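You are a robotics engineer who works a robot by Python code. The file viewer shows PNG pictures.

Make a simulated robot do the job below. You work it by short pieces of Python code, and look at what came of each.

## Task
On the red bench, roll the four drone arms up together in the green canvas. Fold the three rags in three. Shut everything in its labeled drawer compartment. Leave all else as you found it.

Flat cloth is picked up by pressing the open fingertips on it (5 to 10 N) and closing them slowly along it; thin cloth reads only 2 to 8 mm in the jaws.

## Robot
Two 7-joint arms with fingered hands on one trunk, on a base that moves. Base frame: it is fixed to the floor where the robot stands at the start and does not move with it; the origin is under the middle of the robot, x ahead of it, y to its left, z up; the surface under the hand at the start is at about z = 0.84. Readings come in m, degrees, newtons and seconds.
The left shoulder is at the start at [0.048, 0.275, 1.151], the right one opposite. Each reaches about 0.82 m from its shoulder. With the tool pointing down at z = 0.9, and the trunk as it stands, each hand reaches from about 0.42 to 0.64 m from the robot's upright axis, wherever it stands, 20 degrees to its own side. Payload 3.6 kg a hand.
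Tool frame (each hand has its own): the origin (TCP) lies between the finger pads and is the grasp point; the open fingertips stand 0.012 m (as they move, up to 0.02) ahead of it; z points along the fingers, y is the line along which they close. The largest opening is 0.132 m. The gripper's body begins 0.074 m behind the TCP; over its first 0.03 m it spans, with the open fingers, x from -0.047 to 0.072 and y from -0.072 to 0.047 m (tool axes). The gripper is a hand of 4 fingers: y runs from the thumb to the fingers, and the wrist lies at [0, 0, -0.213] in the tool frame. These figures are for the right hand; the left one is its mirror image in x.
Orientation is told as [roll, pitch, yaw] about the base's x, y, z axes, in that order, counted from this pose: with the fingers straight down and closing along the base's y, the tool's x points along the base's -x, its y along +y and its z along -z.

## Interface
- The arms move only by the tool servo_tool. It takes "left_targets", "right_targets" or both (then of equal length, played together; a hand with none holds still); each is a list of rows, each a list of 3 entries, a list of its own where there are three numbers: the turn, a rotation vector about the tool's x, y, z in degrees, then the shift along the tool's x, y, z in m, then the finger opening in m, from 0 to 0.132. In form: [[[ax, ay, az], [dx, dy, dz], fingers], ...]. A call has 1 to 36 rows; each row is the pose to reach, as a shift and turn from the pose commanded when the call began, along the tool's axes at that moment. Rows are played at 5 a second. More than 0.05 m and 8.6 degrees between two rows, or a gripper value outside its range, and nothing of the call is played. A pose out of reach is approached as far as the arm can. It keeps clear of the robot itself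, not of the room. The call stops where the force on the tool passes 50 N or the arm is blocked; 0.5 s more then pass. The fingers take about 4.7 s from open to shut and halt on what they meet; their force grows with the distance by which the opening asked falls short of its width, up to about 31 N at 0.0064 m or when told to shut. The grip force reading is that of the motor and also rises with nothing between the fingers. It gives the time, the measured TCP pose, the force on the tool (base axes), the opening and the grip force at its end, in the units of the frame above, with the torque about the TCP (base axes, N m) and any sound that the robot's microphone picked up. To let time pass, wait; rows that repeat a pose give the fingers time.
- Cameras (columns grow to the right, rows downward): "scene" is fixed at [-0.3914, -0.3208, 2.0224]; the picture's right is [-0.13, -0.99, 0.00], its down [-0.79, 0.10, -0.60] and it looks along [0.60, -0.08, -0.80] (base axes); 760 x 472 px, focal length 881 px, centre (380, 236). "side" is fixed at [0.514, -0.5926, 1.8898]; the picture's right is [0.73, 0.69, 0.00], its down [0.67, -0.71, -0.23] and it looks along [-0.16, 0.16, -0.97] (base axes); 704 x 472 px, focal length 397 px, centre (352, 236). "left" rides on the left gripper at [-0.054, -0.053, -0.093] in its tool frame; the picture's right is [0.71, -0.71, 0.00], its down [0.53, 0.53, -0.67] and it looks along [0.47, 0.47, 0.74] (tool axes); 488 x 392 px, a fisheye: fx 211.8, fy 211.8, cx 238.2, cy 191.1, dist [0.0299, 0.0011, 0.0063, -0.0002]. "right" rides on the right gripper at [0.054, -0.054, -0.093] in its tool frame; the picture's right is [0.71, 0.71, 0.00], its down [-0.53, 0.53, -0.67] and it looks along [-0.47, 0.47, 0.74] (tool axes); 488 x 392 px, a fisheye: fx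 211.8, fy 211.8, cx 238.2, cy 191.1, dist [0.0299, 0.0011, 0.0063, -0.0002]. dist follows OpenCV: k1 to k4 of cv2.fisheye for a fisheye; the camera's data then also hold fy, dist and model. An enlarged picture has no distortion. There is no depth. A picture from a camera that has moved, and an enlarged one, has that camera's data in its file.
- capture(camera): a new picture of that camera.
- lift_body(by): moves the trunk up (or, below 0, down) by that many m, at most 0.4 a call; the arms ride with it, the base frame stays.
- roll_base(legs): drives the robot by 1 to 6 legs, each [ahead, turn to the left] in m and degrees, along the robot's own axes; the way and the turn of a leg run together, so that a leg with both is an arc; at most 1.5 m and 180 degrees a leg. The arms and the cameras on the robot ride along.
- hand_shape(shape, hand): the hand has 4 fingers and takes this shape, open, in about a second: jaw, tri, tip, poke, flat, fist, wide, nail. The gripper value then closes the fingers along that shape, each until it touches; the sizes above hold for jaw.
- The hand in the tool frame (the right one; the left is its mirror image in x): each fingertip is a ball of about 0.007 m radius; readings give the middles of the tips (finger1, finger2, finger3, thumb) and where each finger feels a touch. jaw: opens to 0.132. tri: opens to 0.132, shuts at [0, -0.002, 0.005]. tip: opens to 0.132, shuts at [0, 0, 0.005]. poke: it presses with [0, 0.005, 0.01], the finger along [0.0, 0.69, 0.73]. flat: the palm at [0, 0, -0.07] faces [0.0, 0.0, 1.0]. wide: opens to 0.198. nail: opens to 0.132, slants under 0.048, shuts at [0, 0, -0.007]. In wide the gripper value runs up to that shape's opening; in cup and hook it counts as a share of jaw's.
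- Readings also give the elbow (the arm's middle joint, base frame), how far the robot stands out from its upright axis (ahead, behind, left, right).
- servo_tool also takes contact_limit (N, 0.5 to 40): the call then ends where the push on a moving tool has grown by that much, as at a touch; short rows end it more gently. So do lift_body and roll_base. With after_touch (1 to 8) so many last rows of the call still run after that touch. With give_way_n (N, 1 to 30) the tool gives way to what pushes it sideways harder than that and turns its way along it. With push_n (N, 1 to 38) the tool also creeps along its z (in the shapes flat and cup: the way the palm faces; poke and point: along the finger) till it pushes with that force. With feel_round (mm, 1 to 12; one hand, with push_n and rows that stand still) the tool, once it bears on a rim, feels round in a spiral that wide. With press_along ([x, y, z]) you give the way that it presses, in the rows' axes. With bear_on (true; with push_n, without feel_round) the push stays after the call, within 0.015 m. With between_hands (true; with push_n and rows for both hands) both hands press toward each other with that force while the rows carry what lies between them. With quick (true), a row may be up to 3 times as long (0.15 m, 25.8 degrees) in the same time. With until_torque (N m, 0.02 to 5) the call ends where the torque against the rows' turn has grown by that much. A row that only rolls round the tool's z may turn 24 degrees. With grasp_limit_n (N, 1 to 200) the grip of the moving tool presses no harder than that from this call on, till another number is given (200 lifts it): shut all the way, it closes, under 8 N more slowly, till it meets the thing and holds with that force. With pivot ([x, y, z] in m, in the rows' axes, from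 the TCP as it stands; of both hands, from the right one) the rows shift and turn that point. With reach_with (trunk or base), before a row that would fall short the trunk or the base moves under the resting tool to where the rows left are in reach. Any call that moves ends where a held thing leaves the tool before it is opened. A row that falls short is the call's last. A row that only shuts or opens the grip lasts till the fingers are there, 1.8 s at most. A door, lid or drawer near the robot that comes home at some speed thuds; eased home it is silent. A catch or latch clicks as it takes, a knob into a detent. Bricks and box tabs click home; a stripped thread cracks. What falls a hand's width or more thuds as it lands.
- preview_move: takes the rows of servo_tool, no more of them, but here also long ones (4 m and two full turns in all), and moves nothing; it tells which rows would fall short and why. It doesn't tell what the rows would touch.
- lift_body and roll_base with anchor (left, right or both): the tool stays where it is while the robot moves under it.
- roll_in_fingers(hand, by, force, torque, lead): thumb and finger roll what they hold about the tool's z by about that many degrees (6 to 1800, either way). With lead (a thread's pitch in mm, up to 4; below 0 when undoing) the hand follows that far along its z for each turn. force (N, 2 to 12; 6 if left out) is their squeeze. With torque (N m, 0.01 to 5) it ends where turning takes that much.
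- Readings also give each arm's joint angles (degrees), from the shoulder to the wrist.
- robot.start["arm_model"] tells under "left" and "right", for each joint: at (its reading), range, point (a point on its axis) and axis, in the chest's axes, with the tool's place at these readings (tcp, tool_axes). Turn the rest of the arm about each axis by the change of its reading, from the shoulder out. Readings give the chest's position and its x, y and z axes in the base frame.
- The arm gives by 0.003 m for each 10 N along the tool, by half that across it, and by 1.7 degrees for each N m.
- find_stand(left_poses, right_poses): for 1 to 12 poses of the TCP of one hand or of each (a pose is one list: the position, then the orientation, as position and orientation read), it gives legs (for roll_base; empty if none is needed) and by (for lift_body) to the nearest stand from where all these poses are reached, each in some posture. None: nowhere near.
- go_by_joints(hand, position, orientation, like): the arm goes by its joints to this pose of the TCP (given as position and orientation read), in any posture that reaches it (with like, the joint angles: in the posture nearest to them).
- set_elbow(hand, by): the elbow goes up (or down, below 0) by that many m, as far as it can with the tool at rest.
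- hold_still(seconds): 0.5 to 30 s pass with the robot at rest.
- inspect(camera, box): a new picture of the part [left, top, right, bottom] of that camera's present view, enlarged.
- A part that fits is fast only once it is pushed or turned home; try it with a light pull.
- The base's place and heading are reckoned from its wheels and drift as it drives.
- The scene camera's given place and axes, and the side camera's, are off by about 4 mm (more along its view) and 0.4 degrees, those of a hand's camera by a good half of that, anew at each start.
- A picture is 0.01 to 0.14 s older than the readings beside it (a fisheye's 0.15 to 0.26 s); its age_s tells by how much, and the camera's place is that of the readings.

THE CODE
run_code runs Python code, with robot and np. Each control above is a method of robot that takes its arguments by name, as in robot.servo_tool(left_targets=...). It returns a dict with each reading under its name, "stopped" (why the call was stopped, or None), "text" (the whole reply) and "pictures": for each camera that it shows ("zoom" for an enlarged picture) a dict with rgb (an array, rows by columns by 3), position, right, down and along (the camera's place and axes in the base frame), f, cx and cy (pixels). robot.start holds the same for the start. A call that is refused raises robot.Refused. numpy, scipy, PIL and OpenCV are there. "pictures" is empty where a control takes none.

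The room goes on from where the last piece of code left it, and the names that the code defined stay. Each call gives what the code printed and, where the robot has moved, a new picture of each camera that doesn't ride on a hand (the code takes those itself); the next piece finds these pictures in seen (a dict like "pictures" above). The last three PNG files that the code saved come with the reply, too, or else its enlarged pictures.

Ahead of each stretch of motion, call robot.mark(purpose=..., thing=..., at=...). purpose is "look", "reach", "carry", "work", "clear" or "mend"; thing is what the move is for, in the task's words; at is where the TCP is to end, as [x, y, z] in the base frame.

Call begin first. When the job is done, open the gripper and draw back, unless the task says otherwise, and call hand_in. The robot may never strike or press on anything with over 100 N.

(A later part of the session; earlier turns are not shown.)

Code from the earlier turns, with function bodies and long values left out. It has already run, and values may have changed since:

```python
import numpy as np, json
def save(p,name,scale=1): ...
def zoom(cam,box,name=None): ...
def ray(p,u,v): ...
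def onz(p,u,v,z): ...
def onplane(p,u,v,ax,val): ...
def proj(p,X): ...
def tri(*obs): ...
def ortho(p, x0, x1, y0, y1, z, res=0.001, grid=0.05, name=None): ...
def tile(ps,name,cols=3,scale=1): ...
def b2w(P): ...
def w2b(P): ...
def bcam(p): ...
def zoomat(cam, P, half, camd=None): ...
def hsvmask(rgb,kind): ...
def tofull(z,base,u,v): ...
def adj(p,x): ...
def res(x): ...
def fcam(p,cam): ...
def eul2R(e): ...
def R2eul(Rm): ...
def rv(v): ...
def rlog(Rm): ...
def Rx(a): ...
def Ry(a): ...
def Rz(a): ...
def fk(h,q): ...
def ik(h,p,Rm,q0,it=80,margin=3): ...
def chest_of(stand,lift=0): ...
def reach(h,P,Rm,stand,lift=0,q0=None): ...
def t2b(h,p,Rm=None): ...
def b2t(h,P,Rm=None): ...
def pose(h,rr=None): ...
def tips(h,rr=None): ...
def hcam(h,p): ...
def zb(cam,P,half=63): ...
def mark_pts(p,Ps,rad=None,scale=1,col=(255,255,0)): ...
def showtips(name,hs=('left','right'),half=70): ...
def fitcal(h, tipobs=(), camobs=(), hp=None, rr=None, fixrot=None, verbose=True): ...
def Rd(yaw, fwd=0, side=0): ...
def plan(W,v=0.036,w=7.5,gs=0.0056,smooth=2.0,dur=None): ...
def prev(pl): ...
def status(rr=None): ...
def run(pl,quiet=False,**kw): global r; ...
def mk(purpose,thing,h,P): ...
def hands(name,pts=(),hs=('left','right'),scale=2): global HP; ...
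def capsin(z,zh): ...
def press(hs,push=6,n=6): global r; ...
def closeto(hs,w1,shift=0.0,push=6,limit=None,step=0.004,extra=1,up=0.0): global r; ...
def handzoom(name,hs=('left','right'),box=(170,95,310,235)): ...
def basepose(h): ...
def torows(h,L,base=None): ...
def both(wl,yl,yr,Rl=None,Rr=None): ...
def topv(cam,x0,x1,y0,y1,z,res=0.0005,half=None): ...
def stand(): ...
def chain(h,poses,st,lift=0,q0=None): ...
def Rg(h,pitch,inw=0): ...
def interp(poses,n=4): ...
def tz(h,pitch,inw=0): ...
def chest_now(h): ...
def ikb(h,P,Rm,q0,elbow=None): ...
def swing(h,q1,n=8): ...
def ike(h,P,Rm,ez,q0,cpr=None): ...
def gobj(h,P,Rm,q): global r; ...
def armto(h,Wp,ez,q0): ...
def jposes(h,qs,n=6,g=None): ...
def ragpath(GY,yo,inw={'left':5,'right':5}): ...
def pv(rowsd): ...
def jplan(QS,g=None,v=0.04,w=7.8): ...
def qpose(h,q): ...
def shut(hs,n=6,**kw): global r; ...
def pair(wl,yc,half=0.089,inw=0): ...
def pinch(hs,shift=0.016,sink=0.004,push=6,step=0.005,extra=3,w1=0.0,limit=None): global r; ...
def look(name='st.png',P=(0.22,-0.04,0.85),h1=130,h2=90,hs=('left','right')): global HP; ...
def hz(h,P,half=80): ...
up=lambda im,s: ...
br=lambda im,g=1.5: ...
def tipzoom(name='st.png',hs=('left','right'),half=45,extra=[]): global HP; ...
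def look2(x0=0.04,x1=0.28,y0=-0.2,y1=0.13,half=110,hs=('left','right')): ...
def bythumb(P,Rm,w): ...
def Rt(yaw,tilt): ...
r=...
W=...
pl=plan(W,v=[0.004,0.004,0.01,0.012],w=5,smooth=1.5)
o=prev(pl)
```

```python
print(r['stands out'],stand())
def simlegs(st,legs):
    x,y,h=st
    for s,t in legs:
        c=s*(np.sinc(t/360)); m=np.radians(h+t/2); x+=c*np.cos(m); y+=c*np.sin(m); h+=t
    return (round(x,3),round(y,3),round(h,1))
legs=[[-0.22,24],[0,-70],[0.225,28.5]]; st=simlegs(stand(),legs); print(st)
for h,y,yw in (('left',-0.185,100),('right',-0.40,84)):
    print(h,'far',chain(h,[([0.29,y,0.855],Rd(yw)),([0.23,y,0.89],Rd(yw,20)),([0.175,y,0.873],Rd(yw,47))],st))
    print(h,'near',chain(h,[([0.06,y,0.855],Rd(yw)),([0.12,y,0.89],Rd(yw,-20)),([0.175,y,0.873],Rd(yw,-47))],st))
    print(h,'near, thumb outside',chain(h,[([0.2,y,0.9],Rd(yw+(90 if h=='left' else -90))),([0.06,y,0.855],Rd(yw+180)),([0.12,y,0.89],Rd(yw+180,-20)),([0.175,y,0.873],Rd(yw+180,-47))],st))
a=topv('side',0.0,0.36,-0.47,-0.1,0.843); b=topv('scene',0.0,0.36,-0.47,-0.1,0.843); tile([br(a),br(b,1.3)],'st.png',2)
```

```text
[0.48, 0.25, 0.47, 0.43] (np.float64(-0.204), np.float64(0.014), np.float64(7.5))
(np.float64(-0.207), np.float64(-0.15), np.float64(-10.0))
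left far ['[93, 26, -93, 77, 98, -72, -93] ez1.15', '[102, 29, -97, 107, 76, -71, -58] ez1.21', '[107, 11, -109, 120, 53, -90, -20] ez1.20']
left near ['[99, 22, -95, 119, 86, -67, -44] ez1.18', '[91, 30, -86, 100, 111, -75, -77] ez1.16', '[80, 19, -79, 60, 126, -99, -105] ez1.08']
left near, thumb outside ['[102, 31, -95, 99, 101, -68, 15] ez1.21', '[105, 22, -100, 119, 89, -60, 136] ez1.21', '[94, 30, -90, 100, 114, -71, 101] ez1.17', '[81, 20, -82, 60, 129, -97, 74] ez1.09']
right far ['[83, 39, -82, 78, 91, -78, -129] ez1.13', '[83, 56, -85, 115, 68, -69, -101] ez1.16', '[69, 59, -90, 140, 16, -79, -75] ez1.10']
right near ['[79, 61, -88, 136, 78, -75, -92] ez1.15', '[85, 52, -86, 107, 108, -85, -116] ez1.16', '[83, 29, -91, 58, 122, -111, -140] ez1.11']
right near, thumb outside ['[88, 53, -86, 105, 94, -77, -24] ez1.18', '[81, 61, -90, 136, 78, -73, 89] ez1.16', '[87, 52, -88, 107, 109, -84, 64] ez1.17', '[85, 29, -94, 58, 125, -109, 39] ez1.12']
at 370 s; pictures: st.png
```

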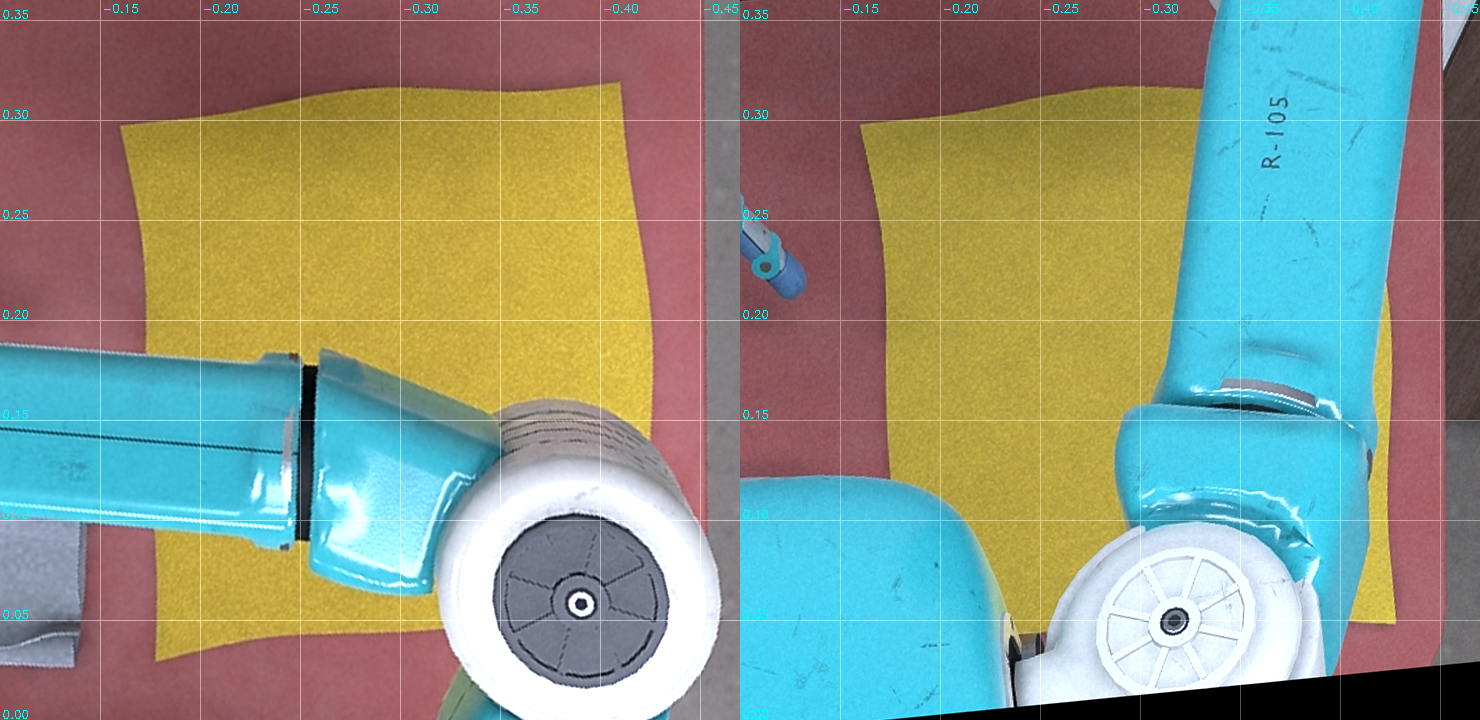

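```python
mk('reach','yellow rag','right',[0.305,-0.392,0.857])
r=robot.roll_base(legs=[[-0.22,24],[0,-70],[0.225,29.5]]); status(); print(stand())
W={'left':[([0.286,-0.178,0.885],Rd(106,-1),0.046)],'right':[([0.303,-0.393,0.885],Rd(87,-1),0.046)]}
pl=plan(W,v=0.03); o=prev(pl)
if 'every row is in reach' in o['text']:
    run(pl); showtips('st.png',('left','right'),75)
```

```text
t 376.9 stopped None {}
  left [ 0.1925 -0.0697  0.9102] [-5.   0.2 76.4] F [-0.2 -0.1  0.1] w 0.0459 gf 0.1 q [101, 51, -98, 121, 91, -66, -95] el [0.18 0.2  1.23] {}
  right [ 0.1447 -0.2866  0.9052] [14.9  0.2 70.7] F [-0.2  0.2  0.4] w 0.0544 gf 0.0 q [85, 40, -80, 102, 104, -83, -93] el [ 0.07 -0.56  1.15] {}
(np.float64(-0.209), np.float64(-0.137), np.float64(-9.8))
9 rows: every row is in reach
left fingertips at the last pose, as now bent (base frame): [[0.335, -0.521, 0.895], [0.31, -0.618, 0.881], [0.344, -0.712, 0.894], [0.368, -0.615, 0.88]]
right fingertips at the last pose, as now bent (base frame): [[0.278, -0.924, 0.887], [0.272, -0.822, 0.874], [0.332, -0.739, 0.888], [0.337, -0.841, 0.873]]
t 379.3 stopped None {"left joints allow a turn about the tool's z of": [80.0, -280.0], "right joints allow a turn about the tool's z of": [310.0, -30.0]}
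  left [ 0.286  -0.1779  0.8849] [  1.   -0.4 105.8] F [0.2 0.5 0.4] w 0.0459 gf 0.0 q [97, 27, -94, 76, 104, -72, -89] el [0.19 0.08 1.18] {"left joints allow a turn about the tool's z of": [80.0, -280.0]}
  right [ 0.3037 -0.3936  0.8845] [ 1.   0.2 86.9] F [-0.4  0.   0.3] w 0.0462 gf 0.1 q [84, 38, -81, 73, 93, -81, -136] el [ 0.07 -0.56  1.15] {"right joints allow a turn about the tool's z of": [310.0, -30.0]}
at 379 s; pictures: scene, side, st.png
```

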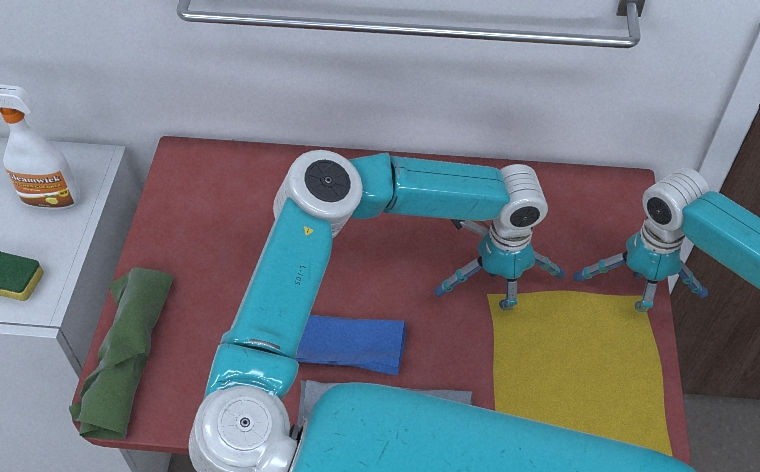

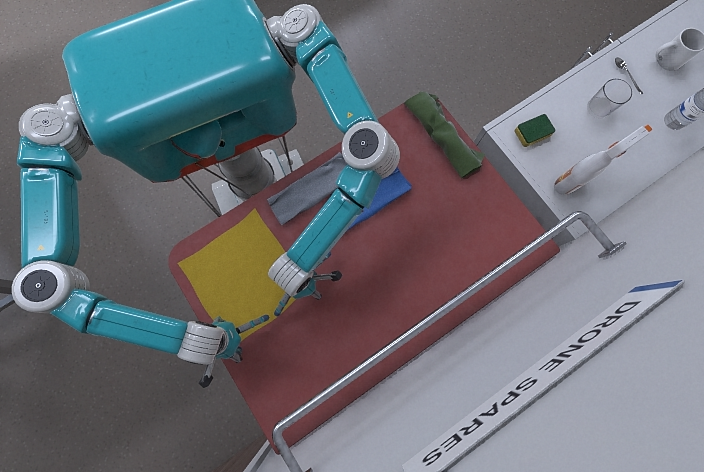

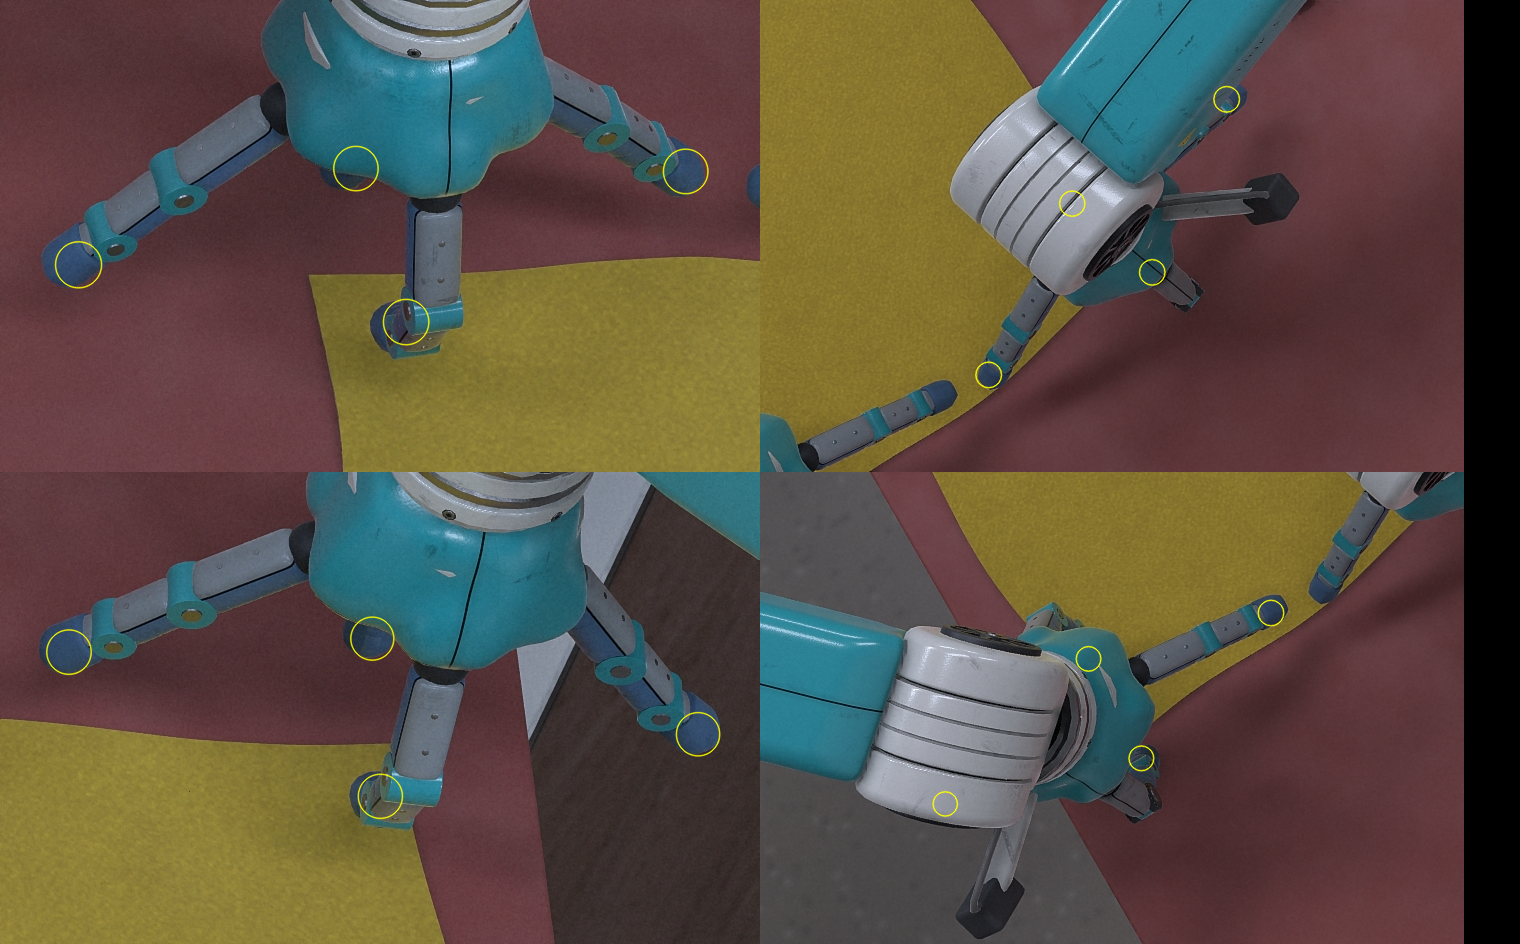

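```python
W={'left':[([0.2895,-0.179,0.866],Rd(106,-1)),([0.2895,-0.179,0.8585],Rd(106,-1))],'right':[([0.307,-0.398,0.865],Rd(87,-1)),([0.307,-0.398,0.857],Rd(87,-1))]}
pl=plan(W,v=[0.012,0.005],smooth=1.2)
run(pl,quiet=True)
press(('left','right'),6,5)
pinch(('left','right'),0.022,0.004,6)
look2(0.0,0.36,-0.47,-0.1,half=60)
```

```text
t 382.0 stopped None {"left joints allow a turn about the tool's z of": [80.0, -280.0], "right joints allow a turn about the tool's z of": [310.0, -30.0]}
  left [ 0.2898 -0.1791  0.856 ] [  1.1  -0.2 106.3] F [-0.3 -0.1  5.8] w 0.047 gf 0.0 q [94, 25, -95, 73, 102, -70, -89] el [0.19 0.08 1.16] {'left_mean force': [-0.05, 0.41, 4.59], 'left_touch': [None, None, None, [0.004, -0.0317, 0.0118]], "left joints allow a turn about the tool's z of": [80.0, -280.0]}
  right [ 0.3068 -0.397   0.8548] [ 1.1  0.  87.3] F [-0.2 -0.2  5.7] w 0.0455 gf 0.1 q [82, 36, -82, 70, 91, -79, -138] el [ 0.07 -0.55  1.13] {'right_mean force': [-0.47, -0.5, 4.44], 'right_touch': [None, None, None, [0.0027, -0.0326, 0.0132]], "right joints allow a turn about the tool's z of": [310.0, -30.0]}
[[-0.0955, 0.0007, -0.0095], [0.001, 0.0289, 0.0051], [0.0962, -0.0009, -0.0095], [-0.0009, -0.0298, 0.0051]] [[0.0933, 0.0002, -0.0067], [0.0004, 0.0294, 0.005], [-0.0959, -0.0002, -0.0087], [-0.0004, -0.03, 0.005]]
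t 385.1 stopped None {"left joints allow a turn about the tool's z of": [80.0, -280.0], "right joints allow a turn about the tool's z of": [300.0, -30.0]}
  left [ 0.2699 -0.1858  0.8536] [8.000e-01 1.000e-01 1.064e+02] F [ 2.  -0.5  7.1] w 0.0122 gf 7.8 q [94, 25, -95, 78, 100, -69, -85] el [0.19 0.08 1.16] {'left_mean force': [1.79, -0.57, 6.93], 'left_touch': [None, None, None, [0.0009, -0.0087, 0.0091]], "left joints allow a turn about the tool's z of": [80.0, -280.0]}
  right [ 0.2857 -0.3961  0.8516] [ 0.8 -0.2 87.2] F [1.7 0.8 6.9] w 0.0126 gf 8.4 q [80, 40, -82, 78, 90, -78, -134] el [ 0.06 -0.57  1.13] {'right_mean force': [1.91, 0.15, 7.31], 'right_touch': [None, None, None, [0.0017, -0.0084, 0.009]], "right joints allow a turn about the tool's z of": [300.0, -30.0]}
[[-0.0761, 0.0002, 0.0036], [-0.0001, 0.0052, 0.0001], [0.0799, -0.0001, 0.0018], [-0.0006, -0.0082, 0.0034]] [[0.0811, -0.0005, 0.0027], [0.0, 0.0048, 0.0014], [-0.0776, -0.0004, 0.0027], [-0.0005, -0.0081, 0.0018]]
at 385 s; pictures: scene, side, st.png
```

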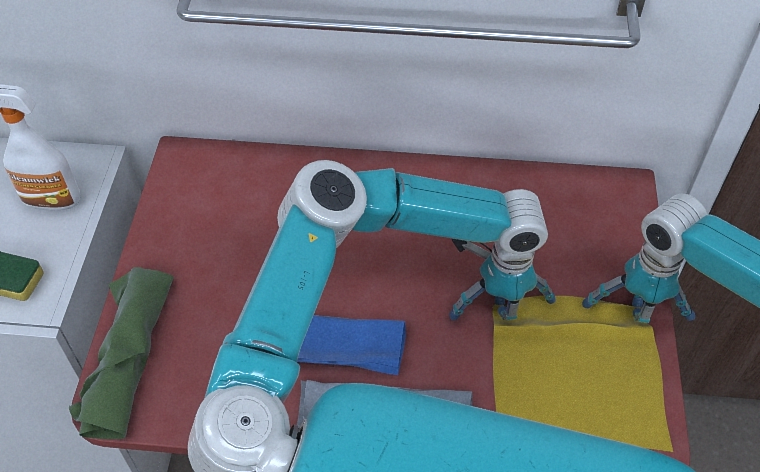

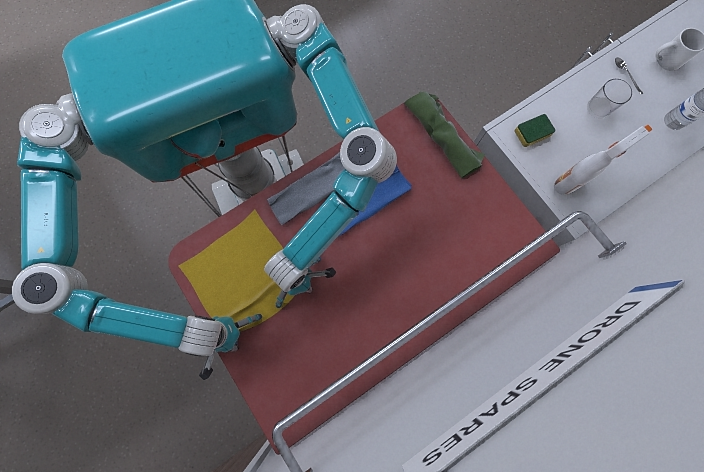

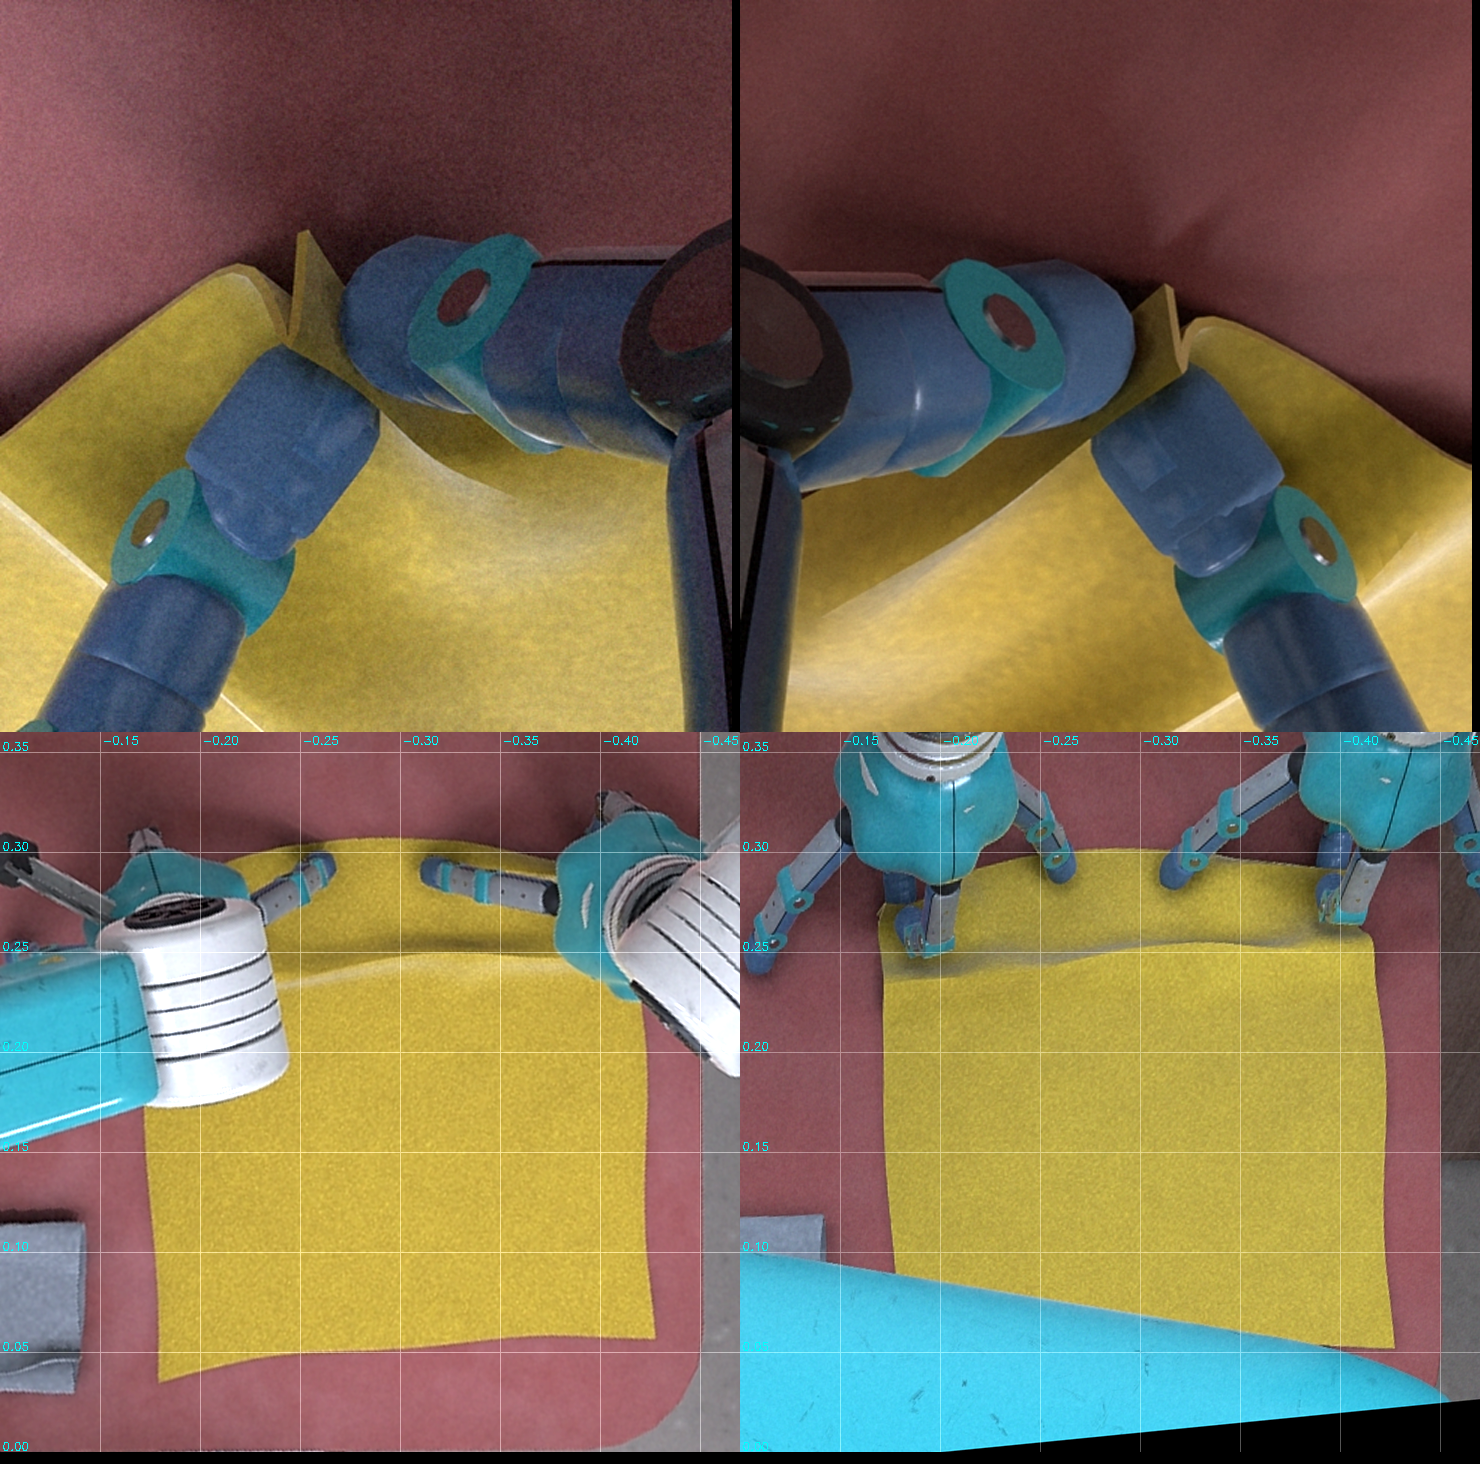

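```python
W={'left':[([0.267,-0.184,0.872],Rd(104,3)),([0.243,-0.183,0.894],Rd(102,12)),([0.205,-0.182,0.893],Rd(100,29)),([0.172,-0.181,0.874],Rd(98,47))],
   'right':[([0.283,-0.397,0.871],Rd(88,3)),([0.261,-0.401,0.893],Rd(89,12)),([0.224,-0.404,0.892],Rd(90,29)),([0.191,-0.406,0.873],Rd(91,47))]}
pl=plan(W,v=0.012,w=5); o=prev(pl)
if 'every row is in reach' in o['text']:
    mk('work','yellow rag','right',[0.191,-0.406,0.873]); run(pl); look2(0.0,0.30,-0.47,-0.1,half=110)
```

```text
14 rows: every row is in reach
left fingertips at the last pose, as now bent (base frame): [[0.24, -0.518, 0.863], [0.223, -0.592, 0.868], [0.217, -0.671, 0.88], [0.234, -0.593, 0.877]]
right fingertips at the last pose, as now bent (base frame): [[0.175, -0.898, 0.865], [0.189, -0.818, 0.861], [0.211, -0.742, 0.862], [0.198, -0.82, 0.87]]
t 388.4 stopped None {"left joints allow a turn about the tool's z of": [20.0, -220.0], "right joints allow a turn about the tool's z of": [290.0, -140.0]}
  left [ 0.1712 -0.1803  0.8733] [-46.5   5.8  95.3] F [-0.6 -2.1 -1.9] w 0.0104 gf 8.2 q [110, 10, -110, 119, 55, -87, -22] el [ 0.16 -0.02  1.22] {"left joints allow a turn about the tool's z of": [20.0, -220.0]}
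  right [ 0.1901 -0.4049  0.8724] [-46.7   0.6  90.8] F [-0.8  2.2  0. ] w 0.0122 gf 8.0 q [66, 62, -87, 137, 17, -74, -86] el [-0.03 -0.67  1.11] {"right joints allow a turn about the tool's z of": [290.0, -140.0]}
at 389 s; pictures: scene, side, st.png
```

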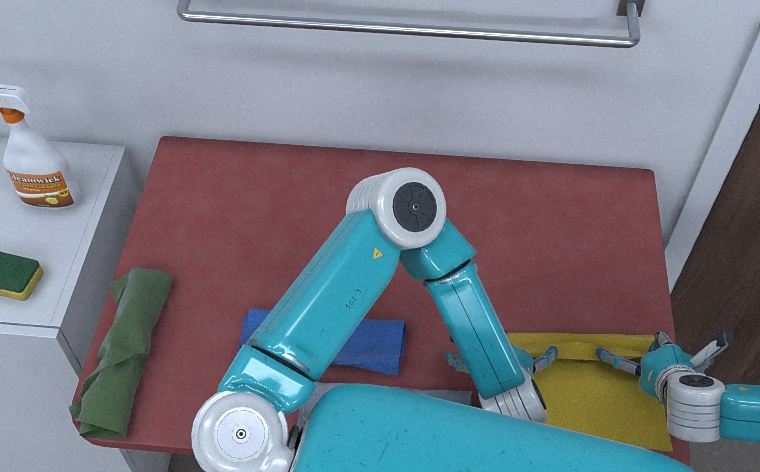

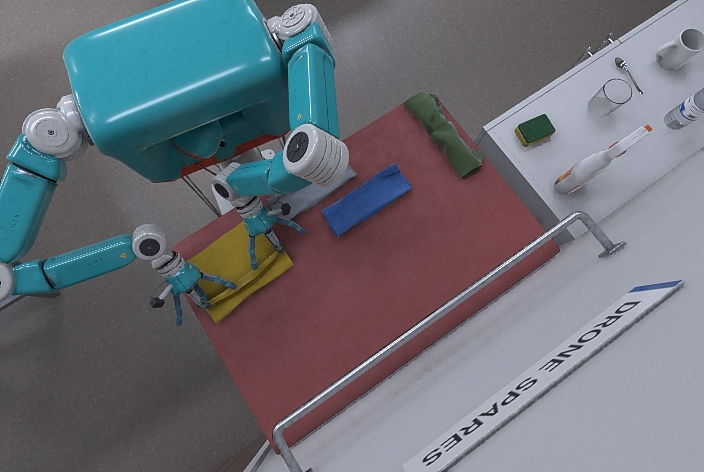

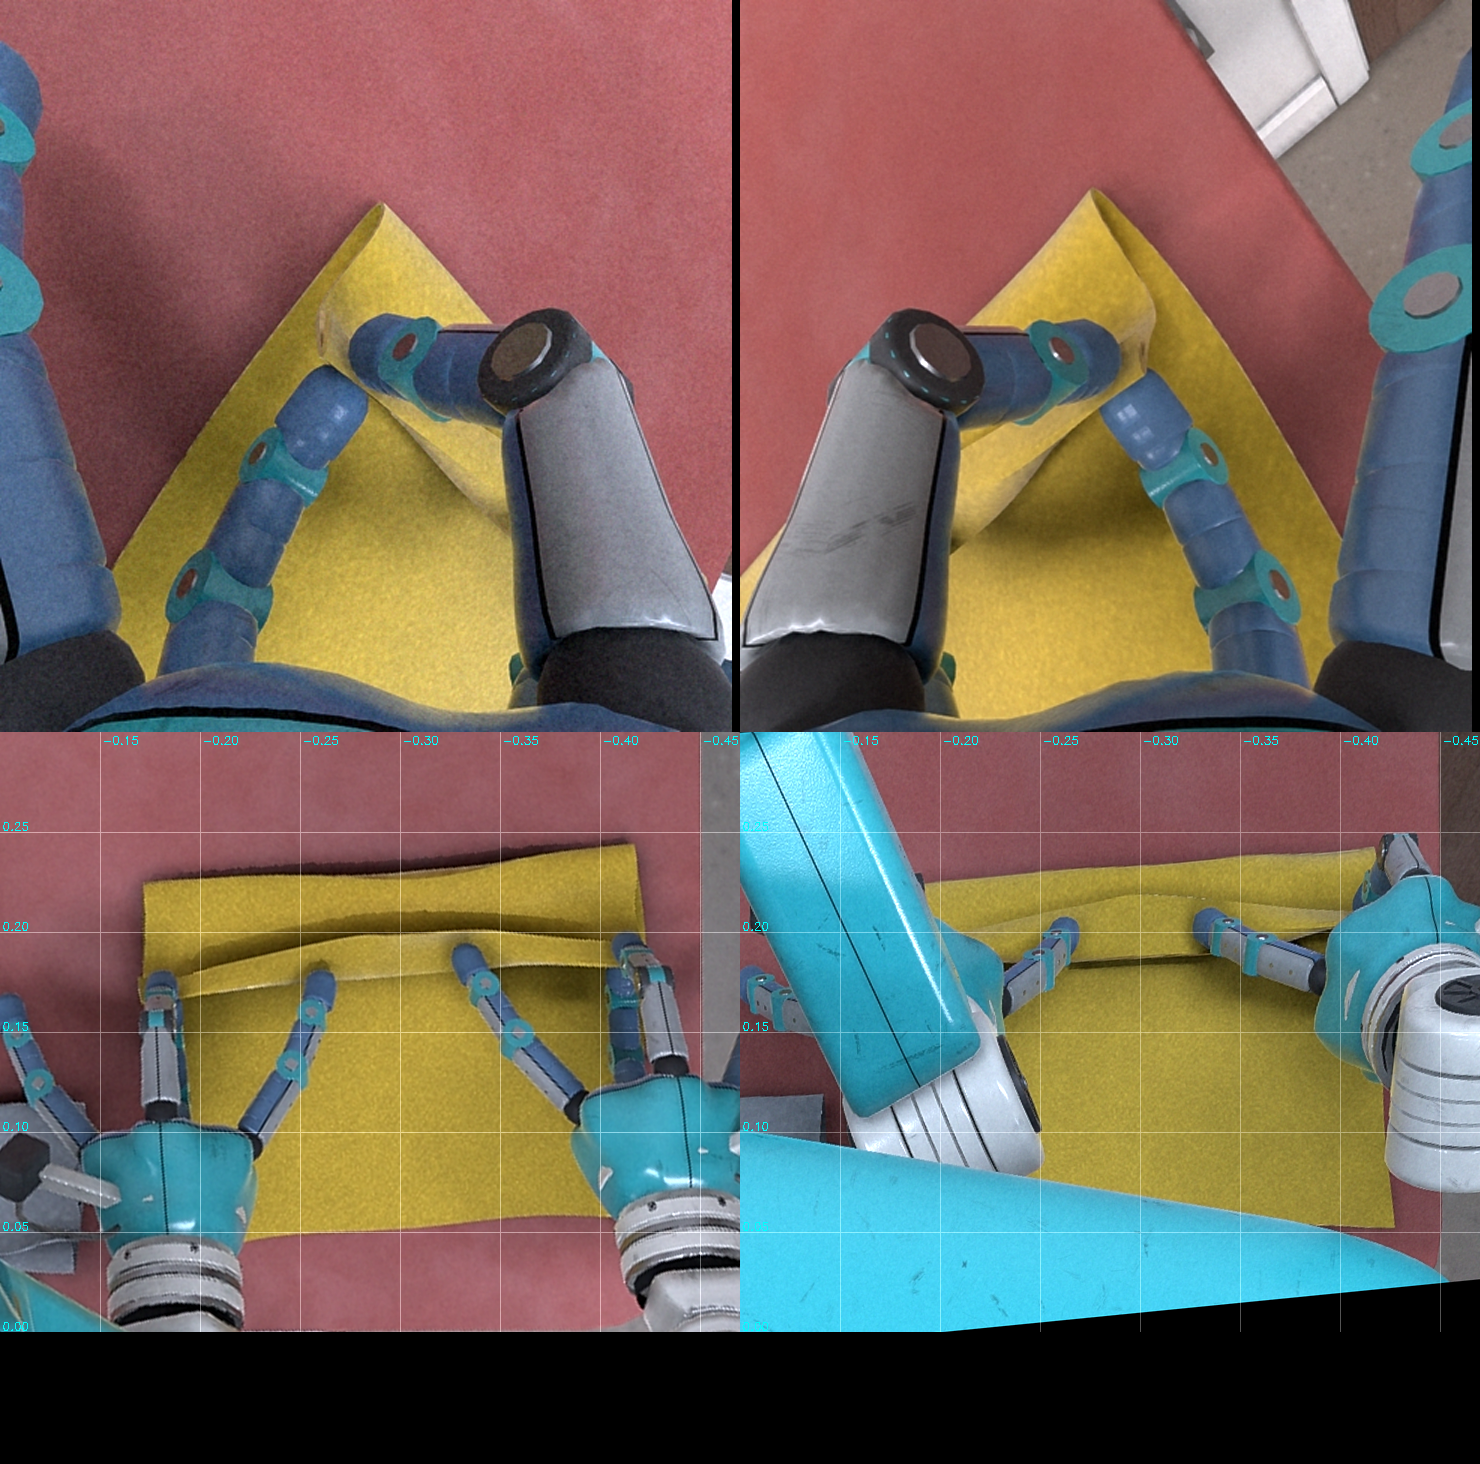

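```python
W={'left':[([0.166,-0.183,0.872],Rd(98,47),0.004),([0.158,-0.183,0.877],Rd(98,43),0.028),([0.132,-0.184,0.895],Rd(96,28),0.034),([0.05,-0.195,0.89],Rd(84,1),0.046)],
   'right':[([0.186,-0.404,0.871],Rd(91,46),0.004),([0.178,-0.405,0.876],Rd(91,42),0.028),([0.152,-0.407,0.894],Rd(92,27),0.034),([0.069,-0.411,0.888],Rd(100,1),0.046)]}
pl=plan(W,v=[0.004,0.004,0.01,0.02],w=5,smooth=1.5); o=prev(pl)
if 'every row is in reach' in o['text']:
    mk('reach','yellow rag','right',[0.067,-0.411,0.857]); run(pl); look2(0.0,0.30,-0.47,-0.1,half=150)
```

```text
17 rows: every row is in reach
left fingertips at the last pose, as now bent (base frame): [[0.13, -0.507, 0.886], [0.1, -0.577, 0.888], [0.08, -0.65, 0.886], [0.113, -0.581, 0.887]]
right fingertips at the last pose, as now bent (base frame): [[0.068, -0.877, 0.88], [0.066, -0.796, 0.879], [0.077, -0.72, 0.876], [0.08, -0.797, 0.879]]
t 392.6 stopped None {"left joints allow a turn about the tool's z of": [110.0, -230.0], "right joints allow a turn about the tool's z of": [290.0, -60.0]}
  left [ 0.0497 -0.1954  0.8897] [-0.9 -0.3 84.2] F [0.  0.3 0.4] w 0.0455 gf 0.1 q [103, 20, -91, 118, 92, -70, -59] el [0.18 0.04 1.21] {"left joints allow a turn about the tool's z of": [110.0, -230.0]}
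  right [ 0.0688 -0.4122  0.888 ] [ -1.    0.5 100.2] F [0.1 0.1 0.2] w 0.0462 gf 0.1 q [80, 68, -85, 137, 82, -76, -114] el [-0.03 -0.67  1.18] {"right joints allow a turn about the tool's z of": [290.0, -60.0]}
at 393 s; pictures: scene, side, st.png
```

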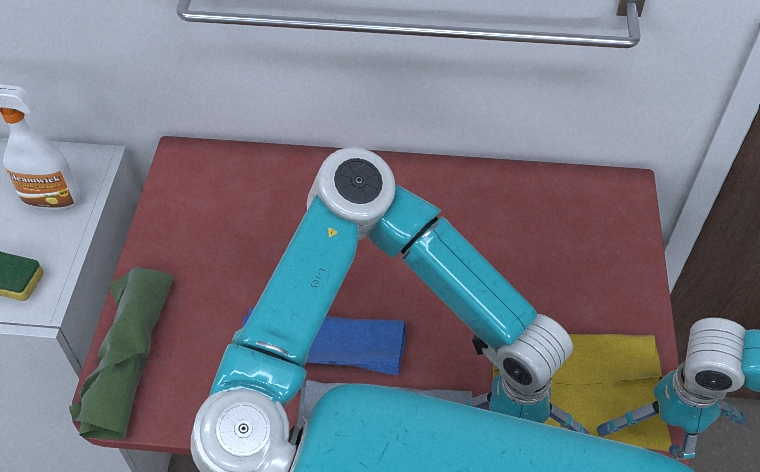

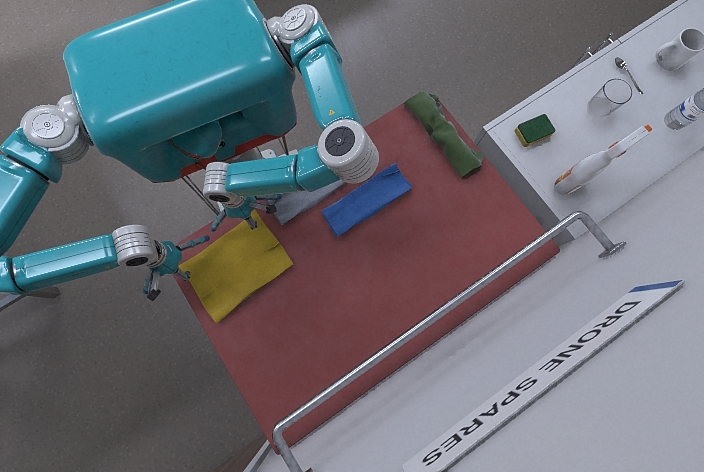

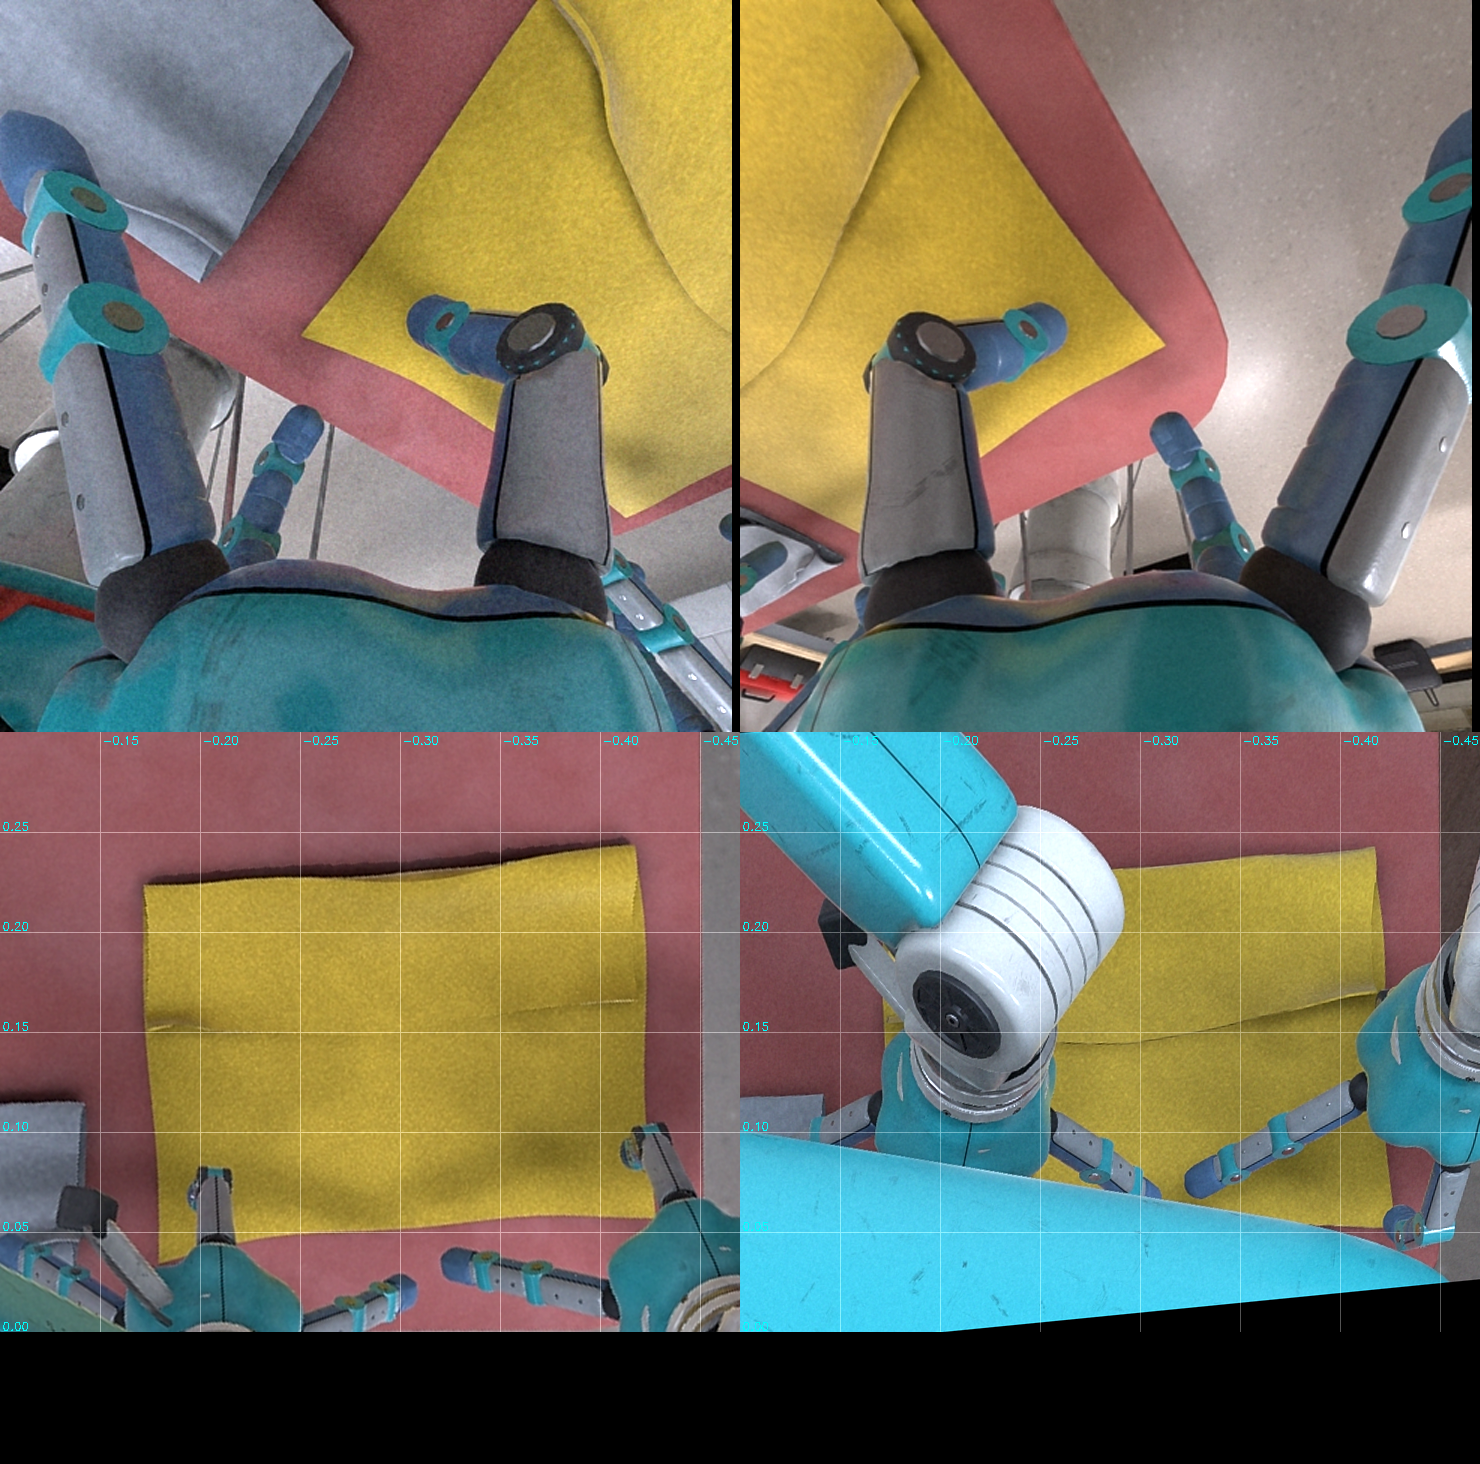

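```python
W={'left':[([0.049,-0.198,0.866],Rd(84,1)),([0.049,-0.198,0.8585],Rd(84,1))],'right':[([0.067,-0.411,0.865],Rd(100,1)),([0.067,-0.411,0.857],Rd(100,1))]}
pl=plan(W,v=[0.012,0.005],smooth=1.2)
run(pl,quiet=True)
press(('left','right'),6,5)
pinch(('left','right'),-0.021,0.004,6)
look2(0.0,0.30,-0.47,-0.05,half=60)
```

```text
t 395.0 stopped None {"left joints allow a turn about the tool's z of": [110.0, -230.0], "right joints allow a turn about the tool's z of": [290.0, -60.0]}
  left [ 0.0484 -0.1979  0.8553] [-0.8 -0.2 84.2] F [-0.5  1.1  6.3] w 0.0462 gf 0.0 q [100, 17, -94, 116, 87, -68, -58] el [0.18 0.03 1.18] {'left_mean force': [0.02, 0.63, 3.32], 'left_touch': [None, [0.0011, 0.028, 0.0118], None, None], "left joints allow a turn about the tool's z of": [110.0, -230.0]}
  right [ 0.0667 -0.4106  0.8565] [-0.8  0.  99.7] F [-1.1 -0.6  6.4] w 0.0474 gf 0.0 q [76, 66, -87, 135, 77, -74, -113] el [-0.03 -0.67  1.16] {'right_mean force': [-1.08, -0.06, 4.89], 'right_touch': [None, [0.0004, 0.0289, 0.0113], None, None], "right joints allow a turn about the tool's z of": [290.0, -60.0]}
[[-0.0904, -0.0002, -0.0039], [-0.0006, 0.0281, 0.0051], [0.0963, 0.0001, -0.0103], [-0.0002, -0.0293, 0.0056]] [[0.0961, 0.0001, -0.0097], [0.0006, 0.0307, 0.0043], [-0.0963, 0.0002, -0.0095], [0.0005, -0.0307, 0.0055]]
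t 398.1 stopped None {"left joints allow a turn about the tool's z of": [110.0, -250.0], "right joints allow a turn about the tool's z of": [290.0, -60.0]}
  left [ 0.0699 -0.2006  0.8525] [-1.1  0.  84. ] F [-0.4 -0.6  6.5] w 0.0148 gf 7.7 q [99, 19, -95, 113, 87, -68, -63] el [0.18 0.04 1.18] {'left_mean force': [-0.99, -0.32, 6.82], "left joints allow a turn about the tool's z of": [110.0, -250.0]}
  right [ 0.088  -0.4064  0.8531] [-1.3 -0.2 99.8] F [0.1 1.3 6.2] w 0.0144 gf 8.8 q [77, 63, -87, 131, 78, -73, -115] el [-0.02 -0.67  1.15] {'right_mean force': [-0.32, 1.24, 5.57], "right joints allow a turn about the tool's z of": [290.0, -60.0]}
[[-0.0815, 0.0004, 0.0015], [-0.0001, 0.0064, 0.0011], [0.0784, -0.0006, 0.0021], [0.0002, -0.008, 0.0015]] [[0.0755, 0.0001, 0.0043], [-0.0002, 0.0077, 0.0017], [-0.0773, 0.0007, 0.0032], [0.0004, -0.0065, 0.0002]]
at 398 s; pictures: scene, side, st.png
```

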